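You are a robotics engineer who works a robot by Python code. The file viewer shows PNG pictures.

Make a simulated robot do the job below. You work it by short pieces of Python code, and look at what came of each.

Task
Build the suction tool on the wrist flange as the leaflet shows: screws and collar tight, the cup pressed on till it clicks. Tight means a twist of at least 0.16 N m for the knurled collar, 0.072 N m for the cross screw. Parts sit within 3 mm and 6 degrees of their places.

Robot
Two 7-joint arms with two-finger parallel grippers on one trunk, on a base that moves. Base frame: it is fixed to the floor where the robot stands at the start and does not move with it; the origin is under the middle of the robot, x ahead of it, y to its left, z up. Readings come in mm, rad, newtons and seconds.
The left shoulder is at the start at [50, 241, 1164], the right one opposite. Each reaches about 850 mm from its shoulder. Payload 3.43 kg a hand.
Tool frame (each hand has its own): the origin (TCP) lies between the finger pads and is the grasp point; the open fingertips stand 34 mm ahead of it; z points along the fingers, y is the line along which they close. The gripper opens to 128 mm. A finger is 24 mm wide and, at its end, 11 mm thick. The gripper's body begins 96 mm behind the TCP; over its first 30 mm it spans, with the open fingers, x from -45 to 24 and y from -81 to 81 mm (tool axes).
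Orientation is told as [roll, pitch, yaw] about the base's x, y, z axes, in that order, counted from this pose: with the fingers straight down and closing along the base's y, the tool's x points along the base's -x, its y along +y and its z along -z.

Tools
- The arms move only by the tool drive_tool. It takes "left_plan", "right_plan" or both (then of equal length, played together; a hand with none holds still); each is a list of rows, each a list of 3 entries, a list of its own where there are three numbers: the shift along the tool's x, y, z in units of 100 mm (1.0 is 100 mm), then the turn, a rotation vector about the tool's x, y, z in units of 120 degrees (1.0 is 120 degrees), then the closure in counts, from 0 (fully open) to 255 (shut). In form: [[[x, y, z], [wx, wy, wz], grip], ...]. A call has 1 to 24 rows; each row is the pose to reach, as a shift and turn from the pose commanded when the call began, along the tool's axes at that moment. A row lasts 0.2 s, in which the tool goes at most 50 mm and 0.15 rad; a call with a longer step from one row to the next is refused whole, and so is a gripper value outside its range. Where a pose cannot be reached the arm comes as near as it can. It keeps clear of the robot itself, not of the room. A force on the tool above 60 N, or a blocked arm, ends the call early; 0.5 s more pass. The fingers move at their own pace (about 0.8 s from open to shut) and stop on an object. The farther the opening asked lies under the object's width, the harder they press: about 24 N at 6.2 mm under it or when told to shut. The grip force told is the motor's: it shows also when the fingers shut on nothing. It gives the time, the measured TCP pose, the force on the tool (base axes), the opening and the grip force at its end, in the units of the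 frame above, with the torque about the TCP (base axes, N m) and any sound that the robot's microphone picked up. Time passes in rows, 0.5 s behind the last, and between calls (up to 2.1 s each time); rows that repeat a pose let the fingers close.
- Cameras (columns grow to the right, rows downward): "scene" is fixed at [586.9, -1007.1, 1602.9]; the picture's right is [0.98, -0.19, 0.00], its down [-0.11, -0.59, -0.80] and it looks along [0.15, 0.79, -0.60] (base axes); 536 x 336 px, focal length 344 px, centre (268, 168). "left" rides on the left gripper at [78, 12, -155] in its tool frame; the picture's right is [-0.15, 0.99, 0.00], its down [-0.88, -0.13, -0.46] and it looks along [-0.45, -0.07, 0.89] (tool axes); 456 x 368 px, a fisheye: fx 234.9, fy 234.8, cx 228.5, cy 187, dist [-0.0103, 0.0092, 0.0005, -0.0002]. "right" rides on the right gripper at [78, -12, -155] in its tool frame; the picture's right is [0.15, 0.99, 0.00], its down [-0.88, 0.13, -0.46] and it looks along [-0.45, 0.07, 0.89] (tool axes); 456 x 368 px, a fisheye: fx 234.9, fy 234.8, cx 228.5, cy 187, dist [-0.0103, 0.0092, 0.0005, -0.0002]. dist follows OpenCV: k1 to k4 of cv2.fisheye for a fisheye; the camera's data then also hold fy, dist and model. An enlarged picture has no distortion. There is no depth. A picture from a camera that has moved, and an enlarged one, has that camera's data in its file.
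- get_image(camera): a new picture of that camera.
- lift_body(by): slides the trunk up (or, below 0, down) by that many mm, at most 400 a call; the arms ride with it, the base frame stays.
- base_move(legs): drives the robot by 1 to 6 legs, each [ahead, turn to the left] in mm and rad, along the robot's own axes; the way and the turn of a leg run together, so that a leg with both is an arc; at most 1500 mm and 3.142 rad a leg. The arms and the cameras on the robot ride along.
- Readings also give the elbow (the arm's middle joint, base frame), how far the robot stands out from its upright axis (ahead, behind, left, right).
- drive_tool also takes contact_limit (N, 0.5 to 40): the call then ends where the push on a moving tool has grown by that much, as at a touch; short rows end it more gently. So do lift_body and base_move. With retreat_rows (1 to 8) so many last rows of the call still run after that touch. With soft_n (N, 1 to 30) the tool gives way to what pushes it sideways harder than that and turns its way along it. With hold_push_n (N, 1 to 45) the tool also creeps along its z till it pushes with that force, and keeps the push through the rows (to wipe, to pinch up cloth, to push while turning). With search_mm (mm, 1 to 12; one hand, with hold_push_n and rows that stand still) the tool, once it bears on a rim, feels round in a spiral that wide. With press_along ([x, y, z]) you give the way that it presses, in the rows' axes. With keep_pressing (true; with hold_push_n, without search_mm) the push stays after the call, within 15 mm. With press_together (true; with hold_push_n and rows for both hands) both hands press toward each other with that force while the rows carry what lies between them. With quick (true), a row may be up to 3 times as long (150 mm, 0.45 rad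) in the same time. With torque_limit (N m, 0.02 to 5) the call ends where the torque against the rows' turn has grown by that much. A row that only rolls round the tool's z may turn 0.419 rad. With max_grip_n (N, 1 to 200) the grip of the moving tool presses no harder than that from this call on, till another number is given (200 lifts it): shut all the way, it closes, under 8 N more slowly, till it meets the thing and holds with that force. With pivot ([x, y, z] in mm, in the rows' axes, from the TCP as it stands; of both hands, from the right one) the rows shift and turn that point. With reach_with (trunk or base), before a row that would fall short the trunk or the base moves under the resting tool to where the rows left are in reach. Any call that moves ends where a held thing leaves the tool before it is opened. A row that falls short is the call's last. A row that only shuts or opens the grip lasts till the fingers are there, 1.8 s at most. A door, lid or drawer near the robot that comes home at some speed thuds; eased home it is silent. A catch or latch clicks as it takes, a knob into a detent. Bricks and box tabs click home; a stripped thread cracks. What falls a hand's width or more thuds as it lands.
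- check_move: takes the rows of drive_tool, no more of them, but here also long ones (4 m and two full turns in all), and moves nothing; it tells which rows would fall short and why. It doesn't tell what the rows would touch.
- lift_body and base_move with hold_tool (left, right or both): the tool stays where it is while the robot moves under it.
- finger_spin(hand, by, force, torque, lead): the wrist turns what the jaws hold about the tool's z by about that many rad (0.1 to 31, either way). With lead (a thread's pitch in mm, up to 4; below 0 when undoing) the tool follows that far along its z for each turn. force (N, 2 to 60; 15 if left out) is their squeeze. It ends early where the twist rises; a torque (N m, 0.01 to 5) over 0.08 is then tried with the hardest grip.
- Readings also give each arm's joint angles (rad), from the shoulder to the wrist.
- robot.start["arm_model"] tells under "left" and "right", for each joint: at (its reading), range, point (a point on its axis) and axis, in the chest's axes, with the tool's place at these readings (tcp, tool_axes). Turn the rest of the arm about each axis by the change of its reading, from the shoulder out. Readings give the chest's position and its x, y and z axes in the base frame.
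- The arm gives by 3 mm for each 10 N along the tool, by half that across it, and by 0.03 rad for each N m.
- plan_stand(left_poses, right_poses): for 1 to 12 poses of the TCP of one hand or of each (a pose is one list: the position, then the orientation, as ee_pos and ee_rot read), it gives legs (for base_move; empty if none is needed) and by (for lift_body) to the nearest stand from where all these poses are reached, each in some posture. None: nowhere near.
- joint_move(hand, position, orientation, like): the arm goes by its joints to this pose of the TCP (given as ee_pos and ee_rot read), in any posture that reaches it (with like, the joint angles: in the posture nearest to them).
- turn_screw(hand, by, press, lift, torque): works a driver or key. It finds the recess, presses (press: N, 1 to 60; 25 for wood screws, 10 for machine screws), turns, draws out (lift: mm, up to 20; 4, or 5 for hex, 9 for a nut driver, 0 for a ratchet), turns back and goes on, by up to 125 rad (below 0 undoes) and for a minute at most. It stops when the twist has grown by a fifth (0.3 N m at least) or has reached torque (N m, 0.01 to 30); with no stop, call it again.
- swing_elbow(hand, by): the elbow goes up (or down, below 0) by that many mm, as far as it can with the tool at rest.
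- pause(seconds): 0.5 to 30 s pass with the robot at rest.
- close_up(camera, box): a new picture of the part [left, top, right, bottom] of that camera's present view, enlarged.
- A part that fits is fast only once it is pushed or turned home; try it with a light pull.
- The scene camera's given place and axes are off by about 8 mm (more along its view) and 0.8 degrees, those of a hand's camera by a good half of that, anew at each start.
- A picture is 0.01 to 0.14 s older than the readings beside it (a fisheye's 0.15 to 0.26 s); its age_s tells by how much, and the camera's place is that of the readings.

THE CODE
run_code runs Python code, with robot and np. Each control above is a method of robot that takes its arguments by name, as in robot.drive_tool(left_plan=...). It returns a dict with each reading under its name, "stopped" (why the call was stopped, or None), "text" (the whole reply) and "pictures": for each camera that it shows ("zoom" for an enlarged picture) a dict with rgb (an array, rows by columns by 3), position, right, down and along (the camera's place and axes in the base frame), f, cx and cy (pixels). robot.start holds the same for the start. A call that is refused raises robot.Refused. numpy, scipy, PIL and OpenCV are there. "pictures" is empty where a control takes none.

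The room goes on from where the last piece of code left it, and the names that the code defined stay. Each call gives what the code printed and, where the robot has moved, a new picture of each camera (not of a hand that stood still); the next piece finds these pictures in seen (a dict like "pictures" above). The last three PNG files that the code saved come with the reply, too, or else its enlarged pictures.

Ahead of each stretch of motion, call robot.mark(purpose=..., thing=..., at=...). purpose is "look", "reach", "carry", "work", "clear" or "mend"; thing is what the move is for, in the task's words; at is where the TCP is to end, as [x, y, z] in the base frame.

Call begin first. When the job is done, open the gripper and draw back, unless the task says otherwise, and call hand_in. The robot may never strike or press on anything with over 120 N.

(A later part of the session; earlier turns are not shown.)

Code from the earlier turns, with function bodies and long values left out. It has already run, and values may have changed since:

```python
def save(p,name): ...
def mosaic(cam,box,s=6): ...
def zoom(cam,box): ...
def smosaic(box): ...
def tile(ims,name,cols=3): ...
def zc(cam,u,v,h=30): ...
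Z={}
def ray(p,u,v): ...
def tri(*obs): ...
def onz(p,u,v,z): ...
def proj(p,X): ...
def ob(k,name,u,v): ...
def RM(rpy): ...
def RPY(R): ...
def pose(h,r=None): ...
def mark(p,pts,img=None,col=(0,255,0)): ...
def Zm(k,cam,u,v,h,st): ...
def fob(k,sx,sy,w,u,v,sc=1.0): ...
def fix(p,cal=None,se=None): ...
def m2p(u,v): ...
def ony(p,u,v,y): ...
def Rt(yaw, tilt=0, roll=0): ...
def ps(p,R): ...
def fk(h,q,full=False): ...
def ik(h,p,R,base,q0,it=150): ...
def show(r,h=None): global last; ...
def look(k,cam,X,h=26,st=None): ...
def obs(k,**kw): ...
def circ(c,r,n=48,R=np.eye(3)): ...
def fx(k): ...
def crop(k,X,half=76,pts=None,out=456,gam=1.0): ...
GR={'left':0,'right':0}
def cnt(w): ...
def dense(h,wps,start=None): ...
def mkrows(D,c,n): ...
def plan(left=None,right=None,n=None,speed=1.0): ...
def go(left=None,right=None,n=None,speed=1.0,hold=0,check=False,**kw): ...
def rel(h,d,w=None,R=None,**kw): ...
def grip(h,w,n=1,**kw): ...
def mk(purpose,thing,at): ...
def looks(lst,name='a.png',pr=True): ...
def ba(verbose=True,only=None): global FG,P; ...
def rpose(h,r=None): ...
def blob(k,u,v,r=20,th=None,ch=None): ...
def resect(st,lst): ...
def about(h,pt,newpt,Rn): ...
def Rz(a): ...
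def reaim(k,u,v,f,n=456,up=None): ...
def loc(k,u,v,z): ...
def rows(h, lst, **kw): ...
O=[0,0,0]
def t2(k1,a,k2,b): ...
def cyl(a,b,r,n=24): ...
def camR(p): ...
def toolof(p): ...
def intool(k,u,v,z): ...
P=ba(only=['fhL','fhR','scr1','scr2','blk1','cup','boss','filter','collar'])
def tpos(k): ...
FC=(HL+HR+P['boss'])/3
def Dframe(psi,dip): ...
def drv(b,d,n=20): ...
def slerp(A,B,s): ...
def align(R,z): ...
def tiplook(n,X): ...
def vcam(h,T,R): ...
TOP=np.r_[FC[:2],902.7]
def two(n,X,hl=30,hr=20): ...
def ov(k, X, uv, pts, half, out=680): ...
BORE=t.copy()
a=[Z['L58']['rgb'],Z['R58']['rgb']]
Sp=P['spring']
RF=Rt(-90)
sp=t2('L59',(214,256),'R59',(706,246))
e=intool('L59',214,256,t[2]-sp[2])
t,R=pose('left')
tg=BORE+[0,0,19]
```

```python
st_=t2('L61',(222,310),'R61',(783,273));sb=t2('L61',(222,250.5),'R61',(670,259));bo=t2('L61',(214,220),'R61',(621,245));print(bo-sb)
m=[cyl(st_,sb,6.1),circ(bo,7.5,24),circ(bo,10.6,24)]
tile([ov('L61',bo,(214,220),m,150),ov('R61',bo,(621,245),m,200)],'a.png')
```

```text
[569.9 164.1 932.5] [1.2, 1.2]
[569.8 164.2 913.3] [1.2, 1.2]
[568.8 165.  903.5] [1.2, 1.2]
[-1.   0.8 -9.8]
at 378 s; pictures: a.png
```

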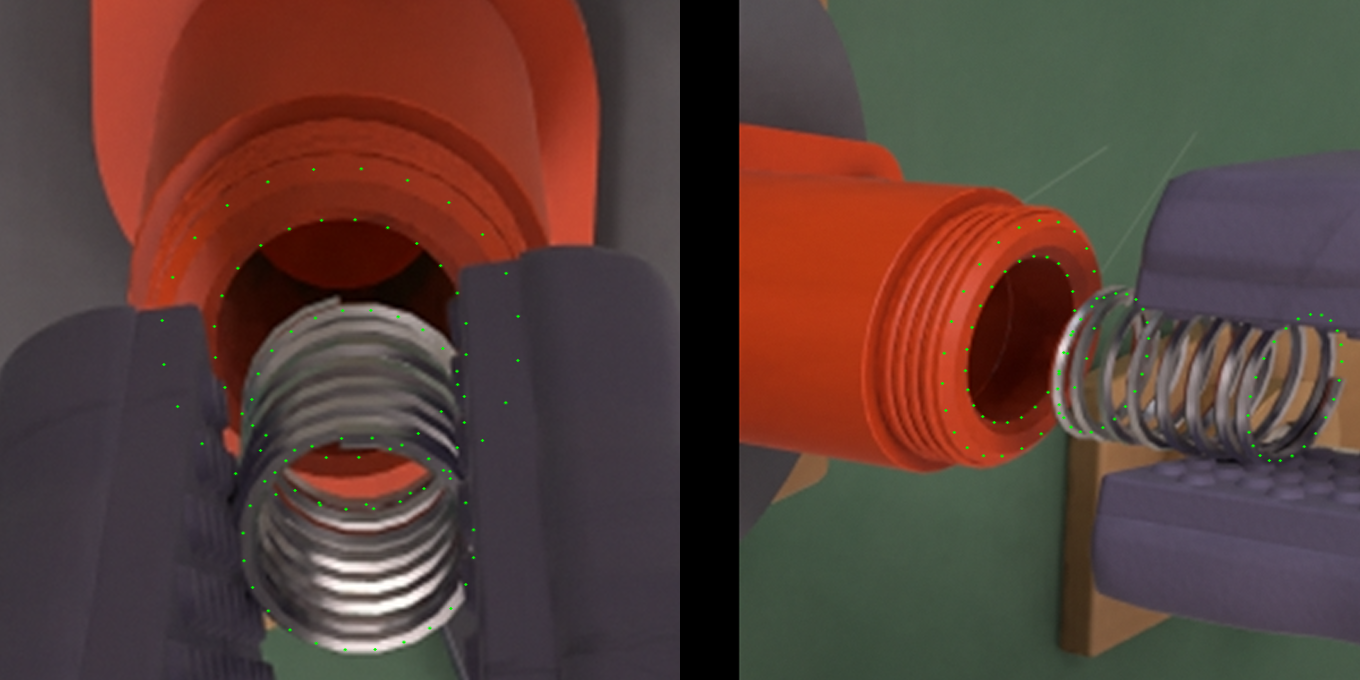

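```python
t,R=pose('left');d=np.array([-1.0,0.8,0])
r=go(left=[(t+d+[0,0,-4],None),(t+d+[0,0,-18.5],None)],n=8,hold=1,contact_limit=2.5)
two(62,TOP+[0,0,3])
```

```text
t: 379.6
left_ee_pos: [568.6, 165.6, 938.9]
left_ee_rot: [0.004, 0.0, -1.571]
left_ft_force: [-0.4, 0.1, 0.6]
left_ft_torque: [-0.01, 0.0, 0.02]
left_gripper_width: 12.0
left_grasp_force: 7.4
left_joint angles: [1.794, -0.031, -1.773, 1.562, 1.799, -1.368, -0.223]
left_elbow: [483.8, 446.2, 1229.5]
left joints allow a turn about the tool's z of: [2.793, -3.491]
chest position: [179.8, 171.0, 1166.1]
stops so far: 1, the hardest at 63 N
at 380 s; pictures: scene, left, a.png
```

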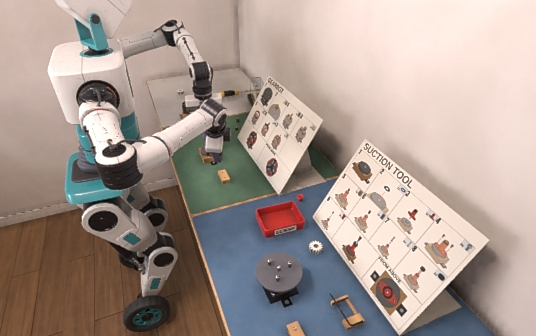

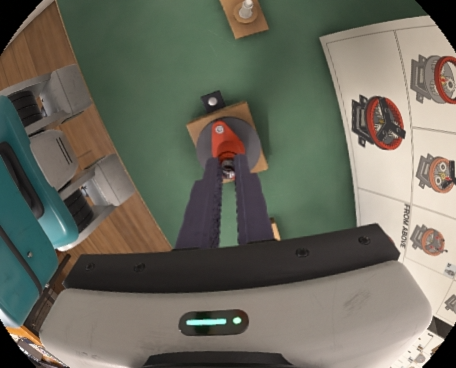

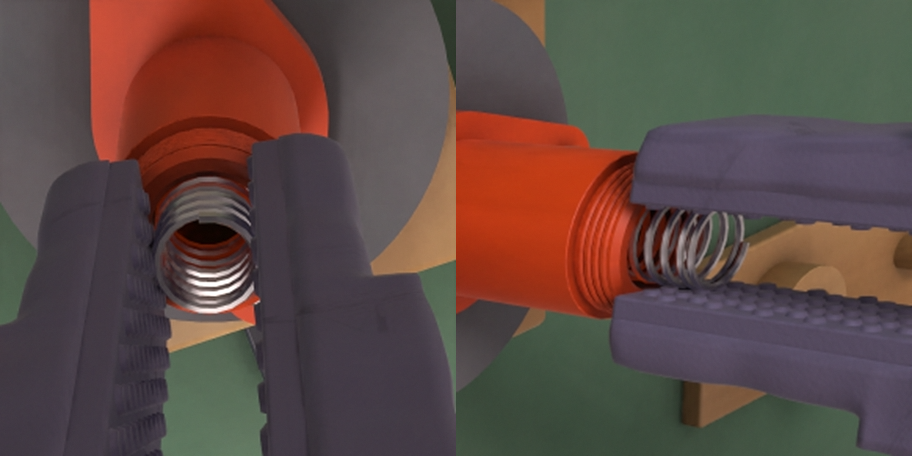

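```python
t,R=pose('left')
mk('clear','spring',t+[0,0,12])
r=grip('left',21,n=3)
two(63,TOP+[0,0,0]);a=[Z['L63']['rgb'],Z['R63']['rgb']]
Pl=P['plunger']+[-.5,0,0];tg=Pl+[0,0,34+3]
mk('reach','plunger',tg-[0,0,30])
r=go(left=[(t+[0,0,12],None),(tg+[-10,-35,32],RF),(tg,RF,21)],hold=2,speed=.7)
two(64,Pl-[0,0,20],36,12);tile([Z['L64']['rgb'],Z['R64']['rgb']]+a,'a.png',2)
```

```text
t: 380.8
left_ee_pos: [568.8, 165.5, 938.8]
left_ee_rot: [-0.006, 0.002, -1.573]
left_ft_force: [0.0, -0.3, 0.6]
left_mean force: [0.08, -0.04, 0.1]
left_ft_torque: [0.01, 0.01, -0.01]
left_gripper_width: 21.5
left_grasp_force: 0.1
left_joint angles: [1.792, -0.035, -1.772, 1.552, 1.806, -1.375, -0.232]
left_elbow: [484.0, 445.4, 1231.0]
left joints allow a turn about the tool's z of: [2.793, -3.491]
chest position: [179.8, 171.0, 1166.1]
stops so far: 1, the hardest at 63 N
t: 383.2
left_ee_pos: [608.2, 317.5, 911.9]
left_ee_rot: [0.002, -0.003, -1.571]
left_ft_force: [0.1, 0.8, -0.3]
left_mean force: [-0.18, -0.2, -0.56]
left_ft_torque: [-0.01, 0.02, 0.04]
left_gripper_width: 21.5
left_grasp_force: 0.0
left_joint angles: [1.756, 0.358, -1.859, 1.674, 1.723, -1.333, -0.497]
left_elbow: [449.6, 563.7, 1213.8]
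left joints allow a turn about the tool's z of: [2.443, -3.84]
chest position: [179.8, 171.0, 1166.4]
stops so far: 1, the hardest at 63 N
at 383 s; pictures: scene, left, a.png
```

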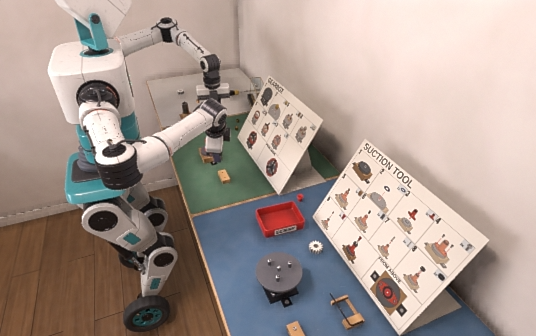

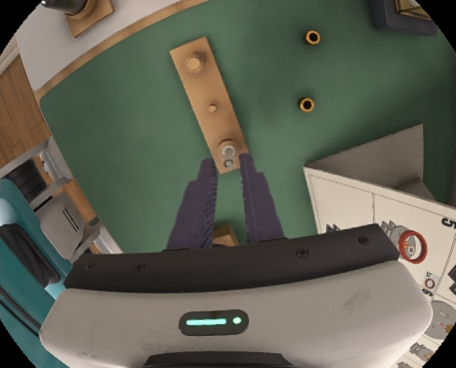

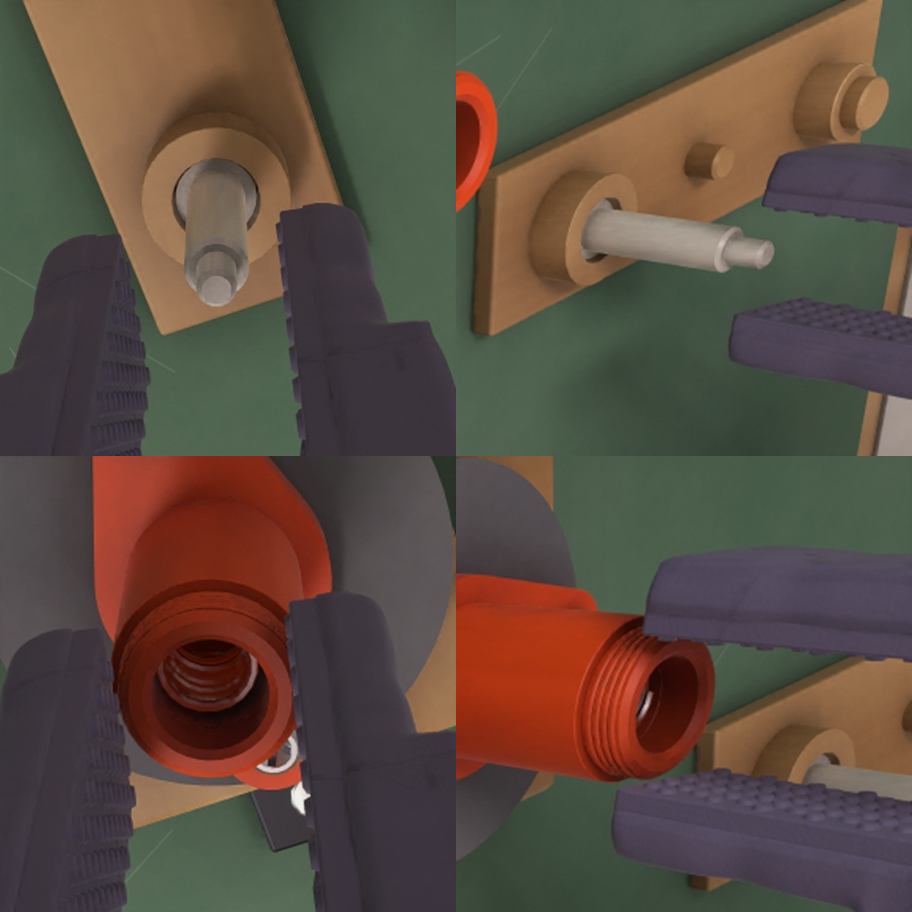

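```python
pt=t2('L64',(215.5,291),'R64',(766,255));t2('L63',(207,664),'R63',(628,692))
t,R=pose('left');e=intool('L64',215.5,291,t[2]-874.5);print(e)
r=rows('left',[([e[0],e[1],z],O,21) for z in (5,14,23,28,29,29,29)])
r=grip('left',0,n=3,max_grip_n=15)
assert 7<r['left_gripper_width']<11
two(65,Pl-[0,0,20],36,12);a=[Z['L65']['rgb'],Z['R65']['rgb']]
t,R=pose('left');tg=np.r_[569.2,165.2,903.5+34+25+6]
mk('carry','plunger',tg-[0,0,14])
r=go(left=[(t+[0,0,22],None),(t+[-6,-20,72],None),([580,215,982],None),(tg+[0,8,7],RF),(tg,RF)],hold=2,speed=.6)
two(66,TOP+[0,0,16],36,24);tile([Z['L66']['rgb'],Z['R66']['rgb']]+a,'a.png',2)
```

```text
[609.2 315.8 875.9] [1.6, 1.6]
[568.  165.9 895.1] [0.9, 0.9]
[-0.48  0.67 37.4 ]
t: 384.7
left_ee_pos: [610.0, 315.7, 882.3]
left_ee_rot: [0.004, -0.001, -1.572]
left_ft_force: [0.3, 0.3, -1.4]
left_mean force: [-0.53, -0.43, -0.4]
left_ft_torque: [0.01, -0.04, -0.02]
left_gripper_width: 21.5
left_grasp_force: 0.1
left_joint angles: [1.7, 0.347, -1.883, 1.66, 1.67, -1.292, -0.492]
left_elbow: [456.5, 560.6, 1196.4]
left joints allow a turn about the tool's z of: [2.443, -3.491]
chest position: [179.8, 171.0, 1166.4]
stops so far: 1, the hardest at 63 N
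t: 386.1
left_ee_pos: [609.9, 315.8, 882.3]
left_ee_rot: [0.004, -0.001, -1.571]
left_ft_force: [0.8, 0.3, 0.6]
left_mean force: [0.0, 0.01, 0.18]
left_ft_torque: [-0.01, -0.01, 0.03]
left_gripper_width: 8.9
left_grasp_force: 13.7
left_joint angles: [1.7, 0.347, -1.883, 1.66, 1.67, -1.292, -0.492]
left_elbow: [456.5, 560.6, 1196.4]
left joints allow a turn about the tool's z of: [2.443, -3.491]
chest position: [179.8, 171.0, 1166.4]
stops so far: 1, the hardest at 63 N
t: 388.8
left_ee_pos: [570.2, 165.2, 969.7]
left_ee_rot: [0.002, -0.001, -1.571]
left_ft_force: [-0.2, 0.2, 0.2]
left_mean force: [0.09, 0.14, -0.12]
left_ft_torque: [-0.02, 0.02, -0.03]
left_gripper_width: 8.9
left_grasp_force: 13.1
left_joint angles: [1.843, -0.026, -1.73, 1.548, 1.848, -1.415, -0.239]
left_elbow: [478.9, 449.7, 1243.7]
left joints allow a turn about the tool's z of: [2.793, -3.491]
chest position: [180.2, 171.6, 1164.8]
stops so far: 1, the hardest at 63 N
at 389 s; pictures: scene, left, a.png
```

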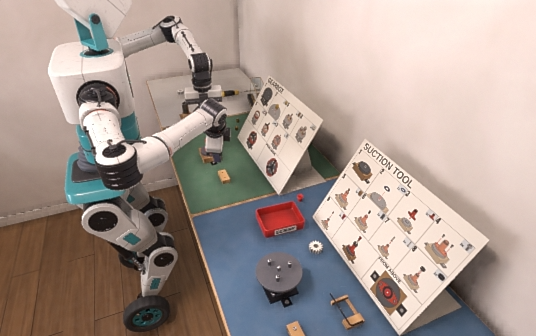

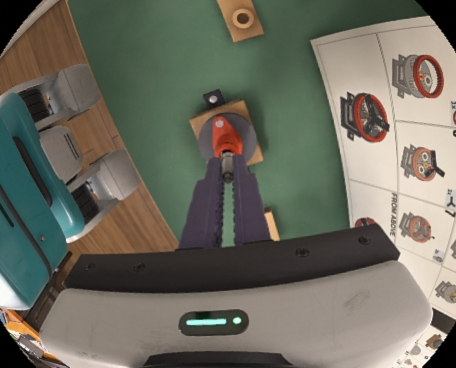

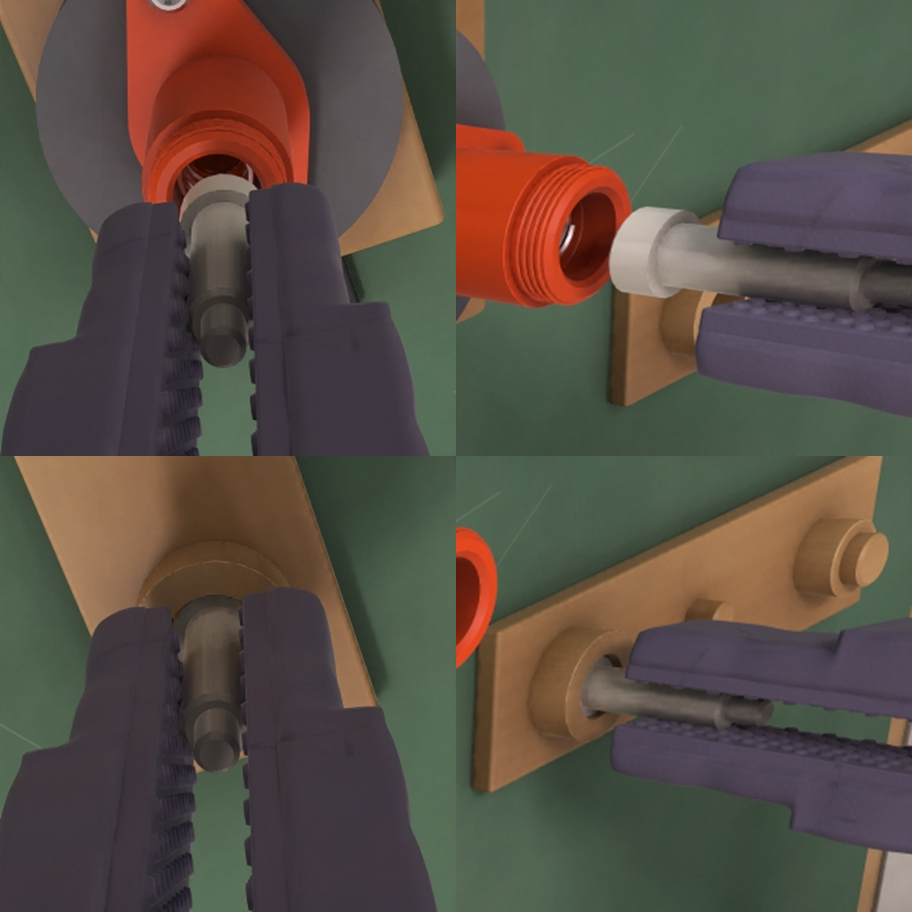

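```python
ph=t2('L66',(221.5,230),'R66',(673,255));pb=t2('L66',(221.5,213),'R66',(636,249));bo=t2('L66',(217,198),'R66',(587,235));print(bo-pb,bo-ph)
m=[cyl(ph,pb,6.8),circ(bo,7.5,24),circ(bo,10.6,24)]
tile([ov('L66',bo,(217,198),m,120),ov('R66',bo,(587,235),m,130)],'a.png')
```

```text
[570.  166.1 920.1] [1.5, 1.5]
[569.9 166.3 912.8] [1.4, 1.4]
[568.7 165.5 903.1] [1.1, 1.1]
[-1.2 -0.8 -9.7] [ -1.3  -0.6 -17. ]
at 389 s; pictures: a.png
```

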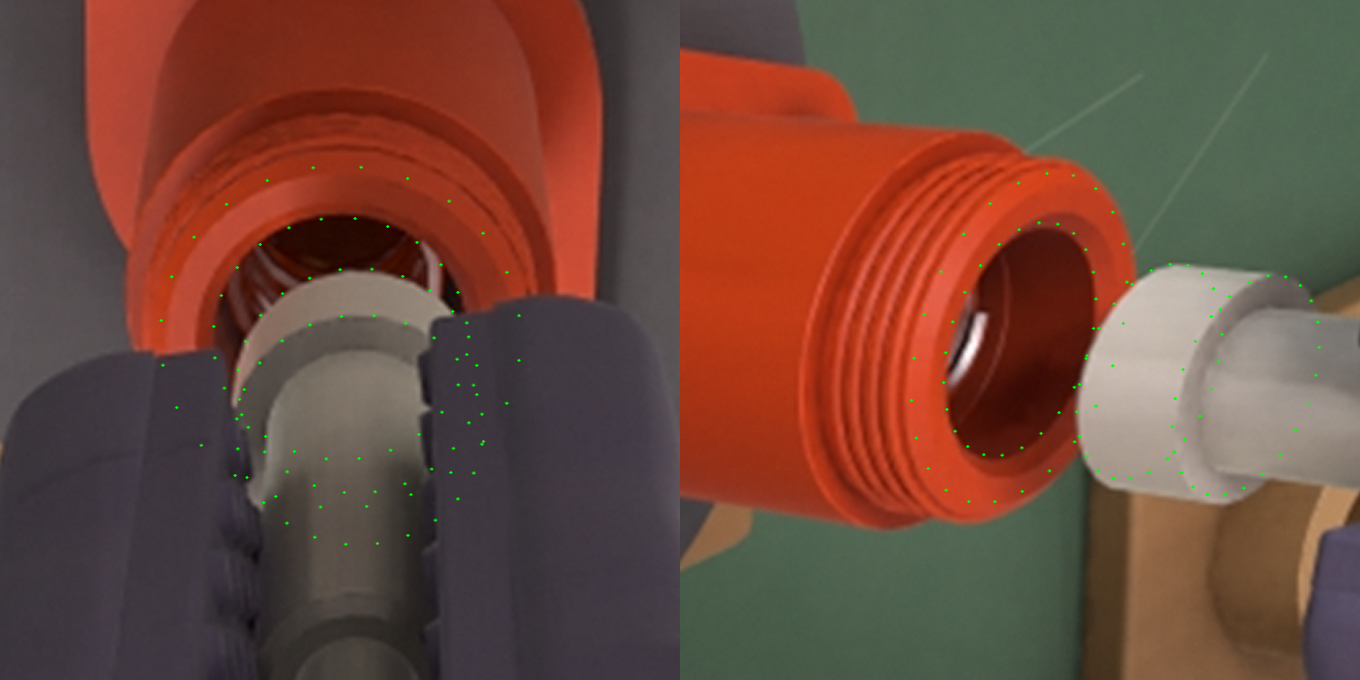

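```python
t,R=pose('left');d=np.array([-1.1,-0.7,0])
r=go(left=[(t+d+[0,0,-4],None),(t+d+[0,0,-17],None)],n=9,hold=1,contact_limit=2)
two(67,TOP+[0,0,10],36,24)
```

```text
t: 391.0
left_ee_pos: [570.0, 165.5, 952.3]
left_ee_rot: [0.004, -0.001, -1.572]
left_ft_force: [0.3, -0.8, -0.4]
left_ft_torque: [0.0, -0.01, -0.03]
left_gripper_width: 8.9
left_grasp_force: 13.5
left_joint angles: [1.826, -0.031, -1.765, 1.559, 1.831, -1.377, -0.23]
left_elbow: [481.9, 446.8, 1240.8]
left joints allow a turn about the tool's z of: [2.793, -3.491]
chest position: [181.1, 171.2, 1166.0]
stops so far: 1, the hardest at 63 N
at 391 s; pictures: scene, left, a.png
```

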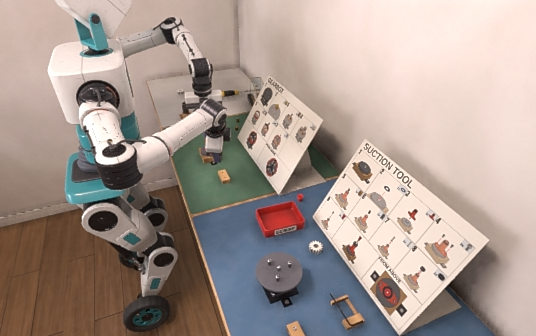

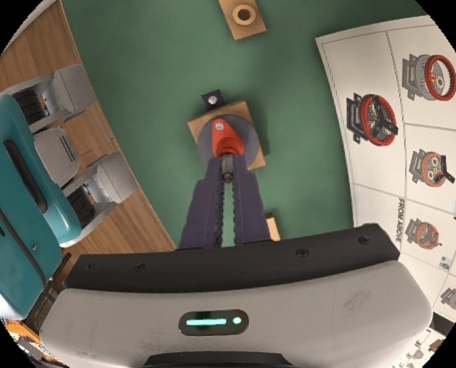

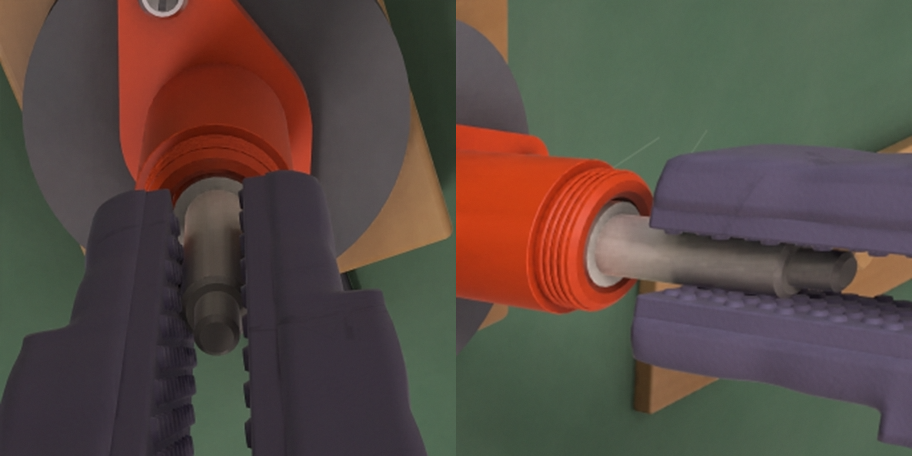

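```python
t,R=pose('left')
mk('clear','plunger',t+[0,0,38])
r=grip('left',22,n=3)
two(68,TOP+[0,0,15],36,24);a=[Z['L68']['rgb'],Z['R68']['rgb']]
C=np.array([552,801.5,832.]);tg=C+[0,0,34+10]
mk('reach','knurled collar',tg-[0,0,20])
r=go(left=[(t+[0,0,36],None),(t+[0,45,50],None,26),([560,520,990],Rt(-42),44),(tg+[0,-35,38],Rt(-3),44),(tg,Rt(0),44)],hold=2)
look('L69','left',C,40);look('R69','right',TOP+[0,0,20],24);look('S69','scene',C,8)
tile([Z['L69']['rgb'],Z['R69']['rgb'],Z['S69']['rgb'][:,:456]]+a,'a.png')
```

```text
t: 392.0
left_ee_pos: [569.9, 165.5, 952.4]
left_ee_rot: [0.004, 0.0, -1.565]
left_ft_force: [0.4, -0.1, 0.7]
left_mean force: [-0.12, -0.07, 0.08]
left_ft_torque: [0.04, 0.02, 0.03]
left_gripper_width: 22.2
left_grasp_force: 0.0
left_joint angles: [1.826, -0.031, -1.765, 1.559, 1.831, -1.377, -0.222]
left_elbow: [481.9, 446.8, 1240.8]
left joints allow a turn about the tool's z of: [2.793, -3.491]
chest position: [181.1, 171.2, 1166.0]
stops so far: 1, the hardest at 63 N
t: 396.4
left_ee_pos: [551.4, 801.3, 876.3]
left_ee_rot: [0.0, 0.002, -0.002]
left_ft_force: [0.3, -0.1, 0.3]
left_mean force: [-0.05, 0.1, 0.02]
left_ft_torque: [0.0, 0.01, 0.01]
left_gripper_width: 42.3
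left_grasp_force: 0.1
left_joint angles: [1.726, 1.134, -2.004, 1.14, 1.756, -1.335, -0.232]
left_elbow: [271.7, 714.7, 1177.6]
left joints allow a turn about the tool's z of: [2.793, -3.316]
chest position: [179.6, 171.1, 1164.6]
stops so far: 1, the hardest at 63 N
at 396 s; pictures: scene, left, a.png
```

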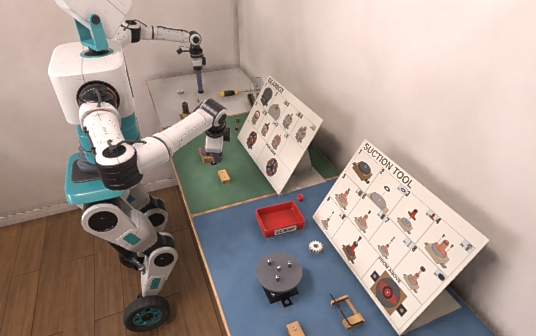

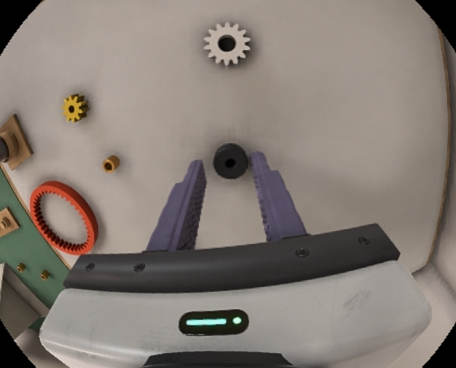

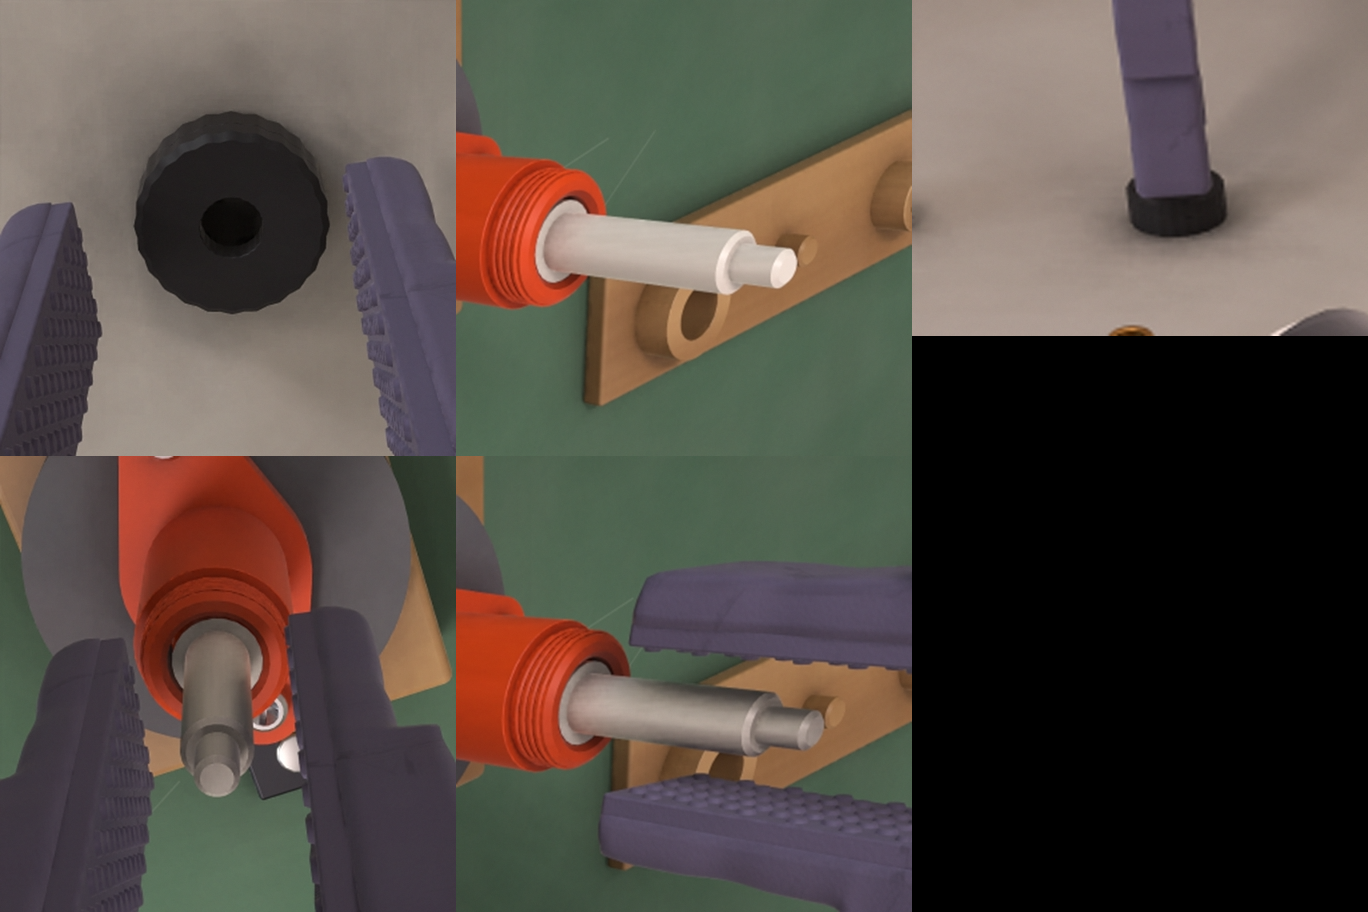

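```python
t,R=pose('left');e=intool('L69',231.5,227,t[2]-832.7);print(e,intool('L69',135,222,t[2]-832.7),intool('L69',329,222,t[2]-832.7))
print(t2('L68',(216,778),'R68',(812,730)))
r=rows('left',[([e[0],e[1],z],O,42.3) for z in (5,12,18,20,20,20)])
look('L70','left',C,36);save({'rgb':crop('L70',(228,228),228,gam=.6)},'a.png')
```

```text
[ 0.13  2.29 43.6 ] [  3.34 -13.77  43.6 ] [-1.31 18.76 43.6 ]
[569.1 164.4 945.6] [1.2, 1.2]
[569.1 164.4 945.6]
t: 397.8
left_ee_pos: [552.5, 803.5, 855.1]
left_ee_rot: [0.0, 0.002, -0.002]
left_ft_force: [-0.3, -1.0, -0.3]
left_mean force: [-0.05, -0.04, 0.45]
left_ft_torque: [-0.03, 0.0, -0.02]
left_gripper_width: 42.3
left_grasp_force: 0.2
left_joint angles: [1.691, 1.117, -2.039, 1.112, 1.784, -1.276, -0.251]
left_elbow: [276.9, 712.4, 1175.4]
left joints allow a turn about the tool's z of: [2.618, -3.316]
chest position: [181.3, 171.7, 1165.0]
stops so far: 1, the hardest at 63 N
at 398 s; pictures: scene, left, a.png
```

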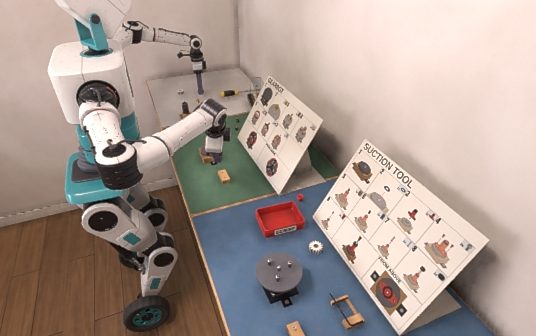

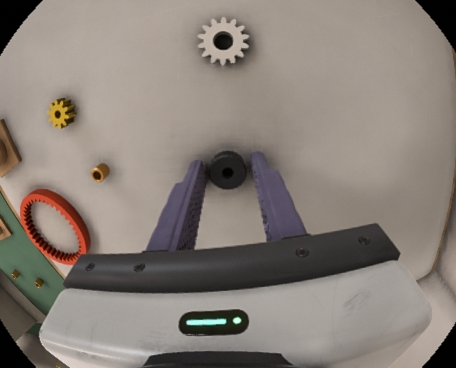

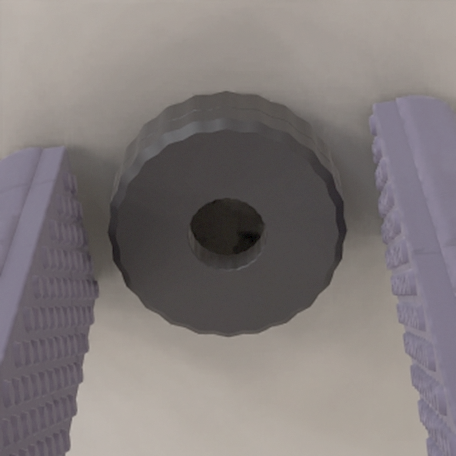

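```python
print(intool('L70',227,233.5,22.7),intool('L70',188,233.5,22.7),intool('L70',266,233.5,22.7))
r=grip('left',0,n=3,max_grip_n=20)
assert 29<r['left_gripper_width']<35
t,R=pose('left');RF=Rz(-90)@R;tg=np.array([569.4,165,985.])
mk('carry','knurled collar',tg-[0,0,48])
r=go(left=[(t+[0,-3,35],None),([560,640,985],Rz(-22)@R),([566,330,1025],Rz(-72)@R),(tg+[0,16,14],RF),(tg,RF)],hold=2,speed=.9)
two(71,np.r_[FC[:2],952],36,24)
```

```text
[-0.09 -0.31 22.7 ] [ 0.67 -5.66 22.7 ] [-0.86  5.03 22.7 ]
t: 399.2
left_ee_pos: [552.6, 803.5, 855.0]
left_ee_rot: [0.0, 0.002, -0.002]
left_ft_force: [0.6, 1.0, 0.5]
left_mean force: [-0.16, 0.37, 0.06]
left_ft_torque: [0.0, 0.02, 0.01]
left_gripper_width: 32.0
left_grasp_force: 18.4
left_joint angles: [1.691, 1.117, -2.039, 1.112, 1.784, -1.276, -0.251]
left_elbow: [276.9, 712.4, 1175.4]
left joints allow a turn about the tool's z of: [2.618, -3.316]
chest position: [181.2, 171.7, 1165.0]
stops so far: 1, the hardest at 63 N
t: 403.7
left_ee_pos: [568.0, 162.9, 984.7]
left_ee_rot: [0.0, 0.001, -1.569]
left_ft_force: [0.0, -0.4, -0.5]
left_mean force: [-0.01, -0.21, -0.26]
left_ft_torque: [0.02, -0.01, 0.03]
left_gripper_width: 32.0
left_grasp_force: 19.0
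left_joint angles: [1.885, -0.028, -1.724, 1.541, 1.894, -1.426, -0.248]
left_elbow: [477.2, 445.7, 1259.2]
left joints allow a turn about the tool's z of: [2.793, -3.491]
chest position: [181.2, 171.7, 1165.1]
stops so far: 1, the hardest at 63 N
at 404 s; pictures: scene, left, a.png
```

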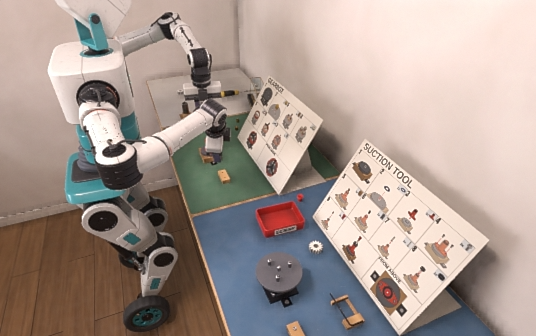

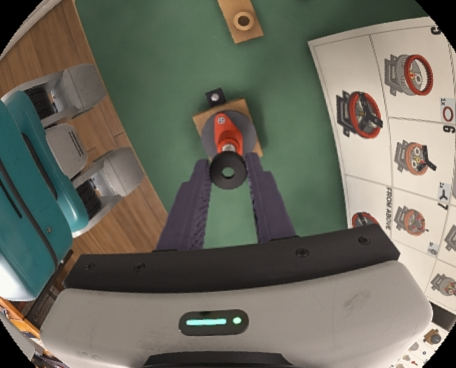

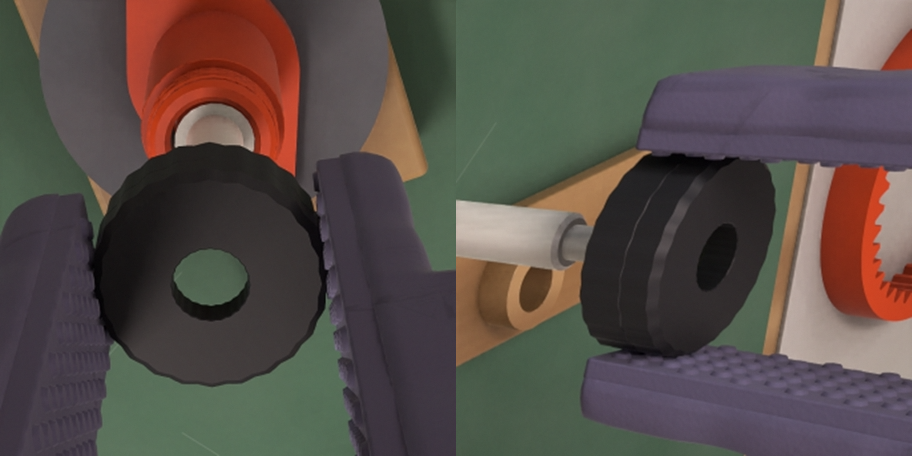

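```python
look('R71b','right',TOP+[0,0,15],24)
ch=t2('L71',(210.5,285),'R71',(717,257))
tile([Z['R71b']['rgb'],crop('L71',(214,141),76)],'a.png')
```

```text
[568.1 163.  964. ] [1.5, 1.5]
at 404 s; pictures: a.png
```

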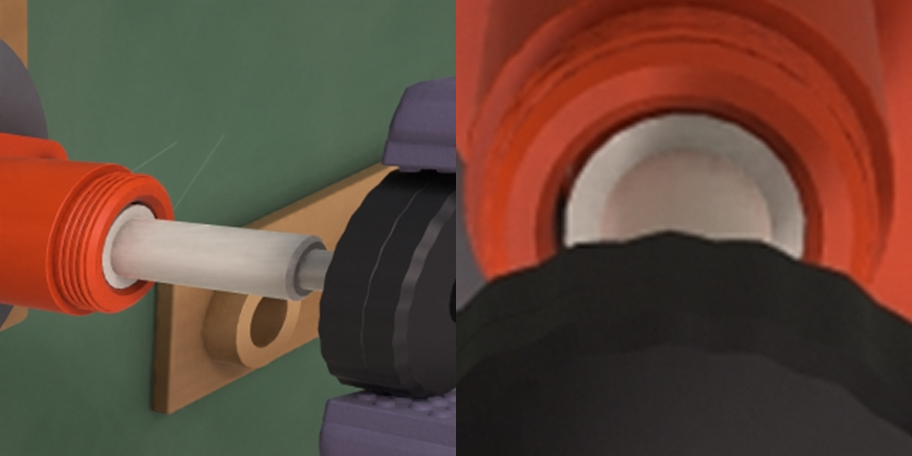

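```python
bo=t2('L71',(213,141),'R71b',(129.5,245));ph=t2('L71',(214.3,140.5),'R71b',(130,246.5));print(bo-ch,ph-ch)
d=(bo+ph)/2-ch;d[2]=0;d+=[0.15,-0.3,0];print(d)
assert np.linalg.norm(d)<4
t,R=pose('left')
r=go(left=[(t+d+[0,0,-5],None),(t+d+[0,0,-21],None)],n=7,hold=1,contact_limit=2)
two(72,np.r_[FC[:2],938],30,24)
```

```text
[568.3 164.1 904.1] [1.6, 1.6]
[568.5 164.2 904.2] [1.6, 1.6]
[  0.2   1.1 -59.9] [  0.4   1.2 -59.8]
[0.45 0.85 0.  ]
t: 405.5
left_ee_pos: [568.5, 164.7, 963.8]
left_ee_rot: [0.0, 0.003, -1.569]
left_ft_force: [-0.9, -0.4, -1.1]
left_ft_torque: [-0.01, -0.01, 0.0]
left_gripper_width: 32.0
left_grasp_force: 19.0
left_joint angles: [1.848, -0.031, -1.752, 1.552, 1.857, -1.396, -0.237]
left_elbow: [478.8, 451.3, 1244.9]
left joints allow a turn about the tool's z of: [2.793, -3.491]
chest position: [181.2, 171.7, 1165.1]
stops so far: 1, the hardest at 63 N
at 406 s; pictures: scene, left, a.png
```

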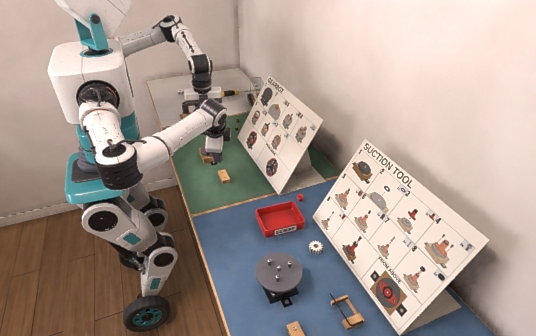

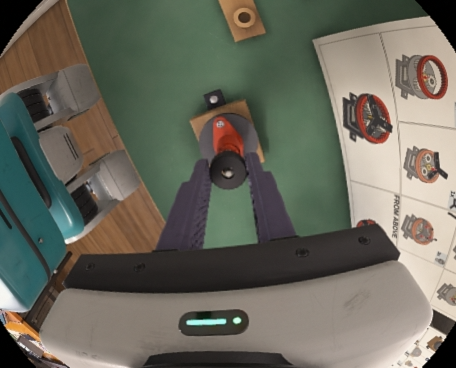

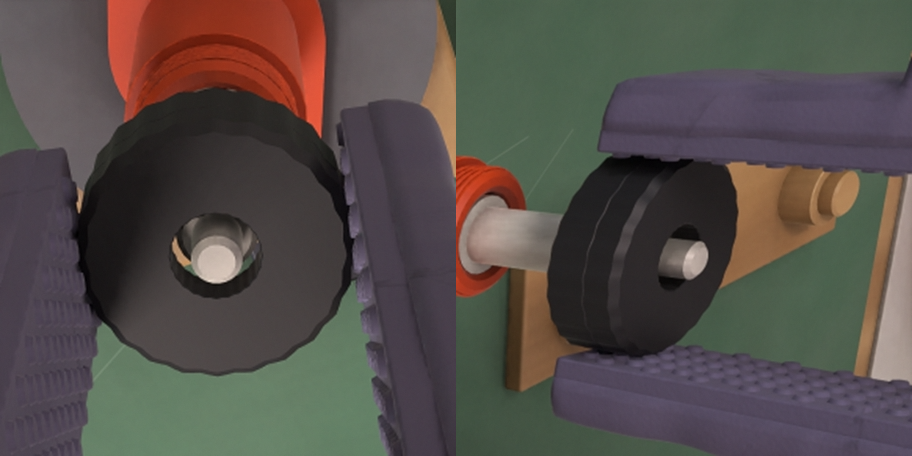

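```python
t,R=pose('left')
r=go(left=[(t+[0,0,-30],None)],n=10,contact_limit=3)
two(73,np.r_[FC[:2],915],36,24)
```

```text
t: 408.0
left_ee_pos: [569.2, 165.1, 936.7]
left_ee_rot: [0.0, 0.003, -1.569]
left_ft_force: [0.2, -0.8, 0.9]
left_ft_torque: [-0.01, 0.02, 0.02]
left_gripper_width: 32.0
left_grasp_force: 19.0
left_joint angles: [1.801, -0.035, -1.785, 1.559, 1.81, -1.358, -0.225]
left_elbow: [484.4, 447.1, 1232.9]
left joints allow a turn about the tool's z of: [2.793, -3.491]
chest position: [181.2, 171.7, 1165.0]
stops so far: 1, the hardest at 63 N
stopped in row 10 (left hand): the force on the tool changed by as much as was asked; the commanded pose now lies on the row's line, as far along as the tool got
at 408 s; pictures: scene, left, a.png
```

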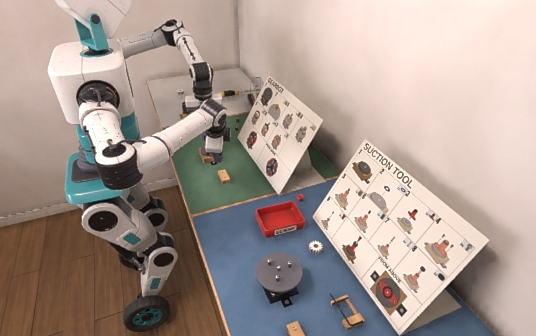

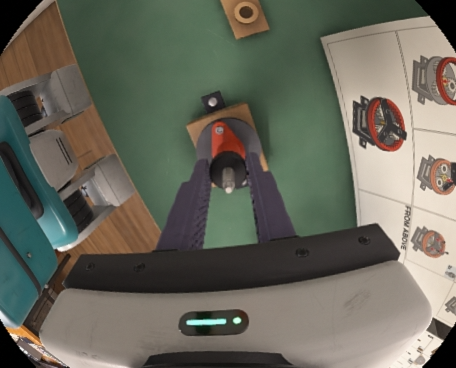

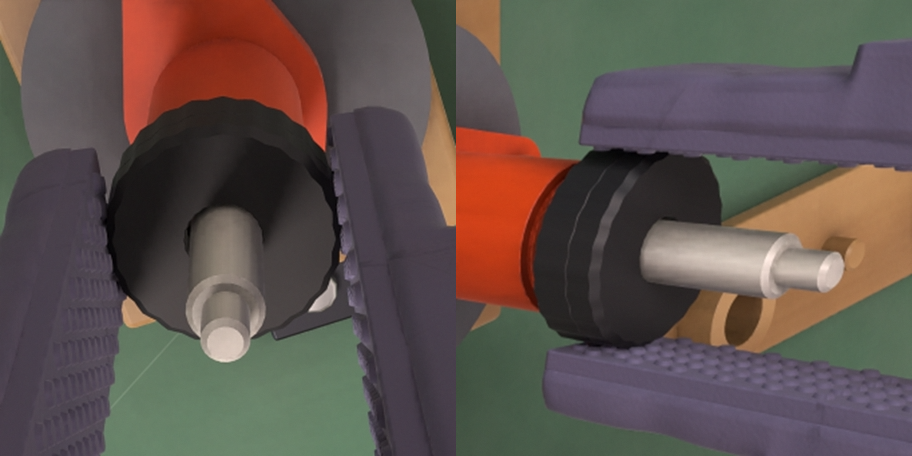

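```python
mk('work','knurled collar',pose('left')[0]-[0,0,7])
r=rows('left',[(O,O,0)]+[(O,[0,0,a],0) for a in (.15,.45,.8,1.15,1.5,1.85,2.2,2.5,2.6)],hold_push_n=3,torque_limit=0.2)
two(74,np.r_[FC[:2],915],36,24)
```

```text
t: 410.4
left_ee_pos: [570.0, 164.7, 936.1]
left_ee_rot: [0.001, -0.002, 2.107]
left_ft_force: [-0.7, -2.0, 2.0]
left_ft_torque: [0.01, 0.0, 0.02]
left_gripper_width: 32.0
left_grasp_force: 19.1
left_joint angles: [1.634, -0.016, -1.616, 1.555, 1.635, -1.527, -2.806]
left_elbow: [488.2, 456.3, 1184.0]
left joints allow a turn about the tool's z of: [0.175, -5.934]
chest position: [181.1, 171.5, 1165.1]
stops so far: 1, the hardest at 63 N
at 410 s; pictures: scene, left, a.png
```

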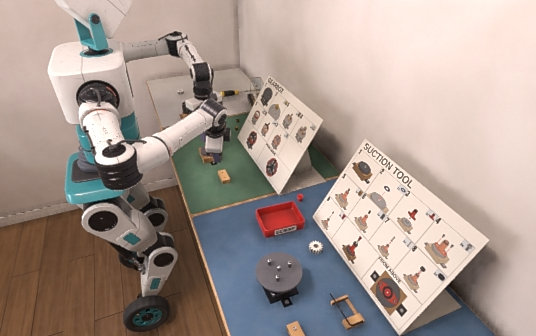

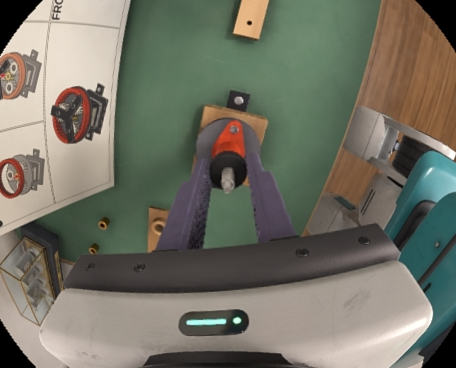

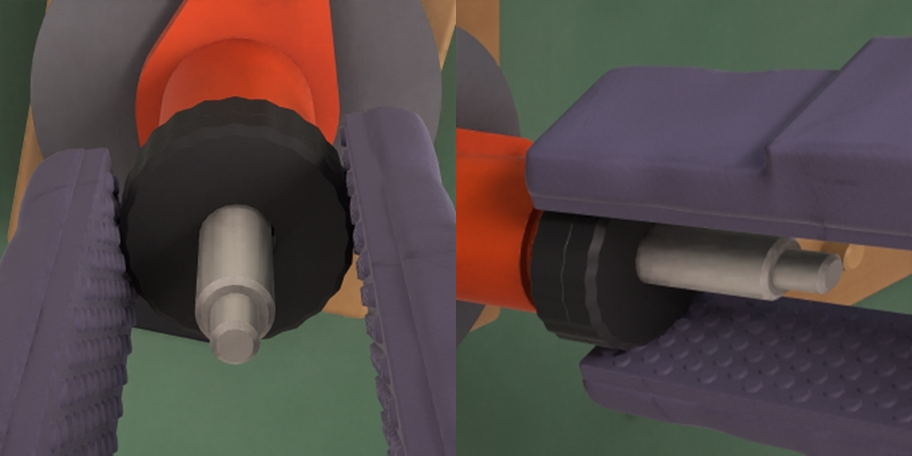

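```python
r=show(robot.finger_spin(hand='left',by=31,force=15,torque=0.27,lead=1.5),'left')
two(75,np.r_[FC[:2],912],36,24)
```

```text
t: 457.4
left_ee_pos: [569.3, 165.0, 933.1]
left_ee_rot: [0.001, 0.001, -0.613]
left_ft_force: [-0.4, 0.6, -0.3]
left_mean force: [-0.4, -0.02, -0.3]
left_ft_torque: [0.01, 0.01, -0.03]
left_gripper_width: 49.6
left_grasp_force: 0.2
left_joint angles: [1.227, -0.082, -1.204, 1.553, 1.196, -1.939, 0.689]
left_elbow: [477.8, 430.4, 1067.0]
chest position: [181.3, 171.7, 1165.2]
stops so far: 1, the hardest at 63 N
fingers rolled: 16.249
strokes: 8
stopped: the twist at the wrist rose to the torque asked for
at 457 s; pictures: scene, left, a.png
```

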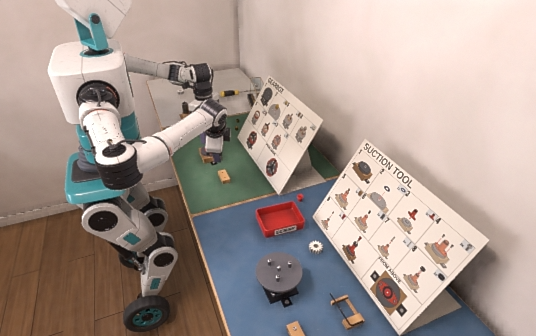

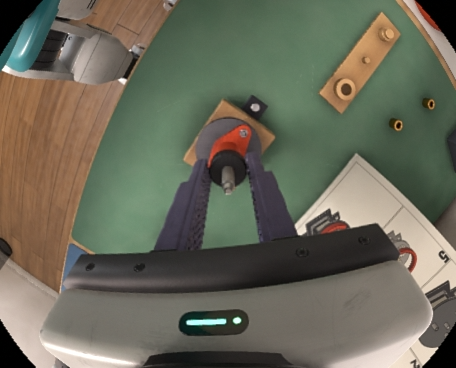

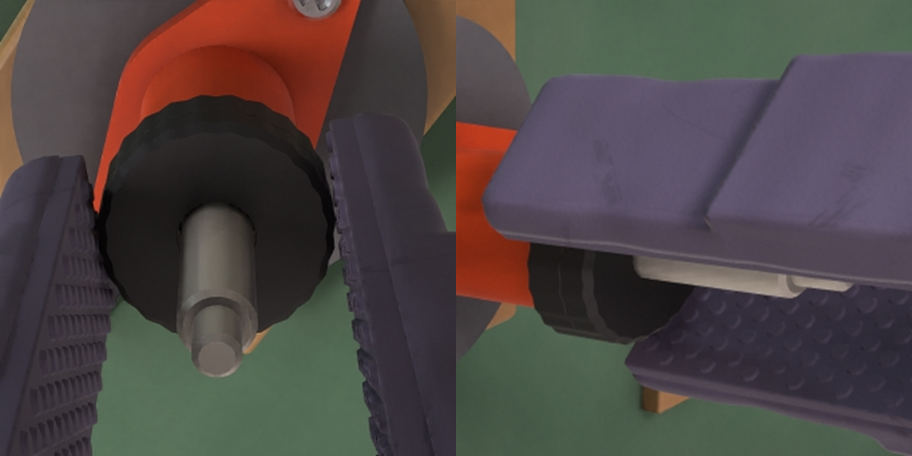

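```python
GR['left']=cnt(50)
two(75,np.r_[FC[:2],912],36,24)
def colm(c): return [circ(c,5.3,20),circ(c,15.3,40),circ(c-[0,0,6.3],16.2,40),circ(c-[0,0,11.8],16.2,40)]
c73=t2('L73',(224,240),'R73',(660,250))
sh=[circ(np.r_[568.9,164.9,z],r_,40) for z,r_ in [(903.8,7.5),(895.8,12.7)]]
bo56=np.array([568.9,164.9,903.8])
c71=ch
tile([ov('R71',ch,(717,257),colm(ch),160,456),ov('R73',c73,(660,250),colm(c73),160,456),ov('R56',bo56,(640.5,243),sh,130,456),Z['L75']['rgb'],Z['R75']['rgb']],'a.png')
print([(k,Z[k]['cx'],Z[k]['cy'],Z[k]['f']) for k in ['R73','R74','R75']])
```

```text
[569.3 164.4 915.3] [0.7, 0.7]
[('R73', -558.6, 808.5, 1556.6), ('R74', -558.6, 808.5, 1556.6), ('R75', -548.3, 811.9, 1571.5)]
at 457 s; pictures: a.png
```

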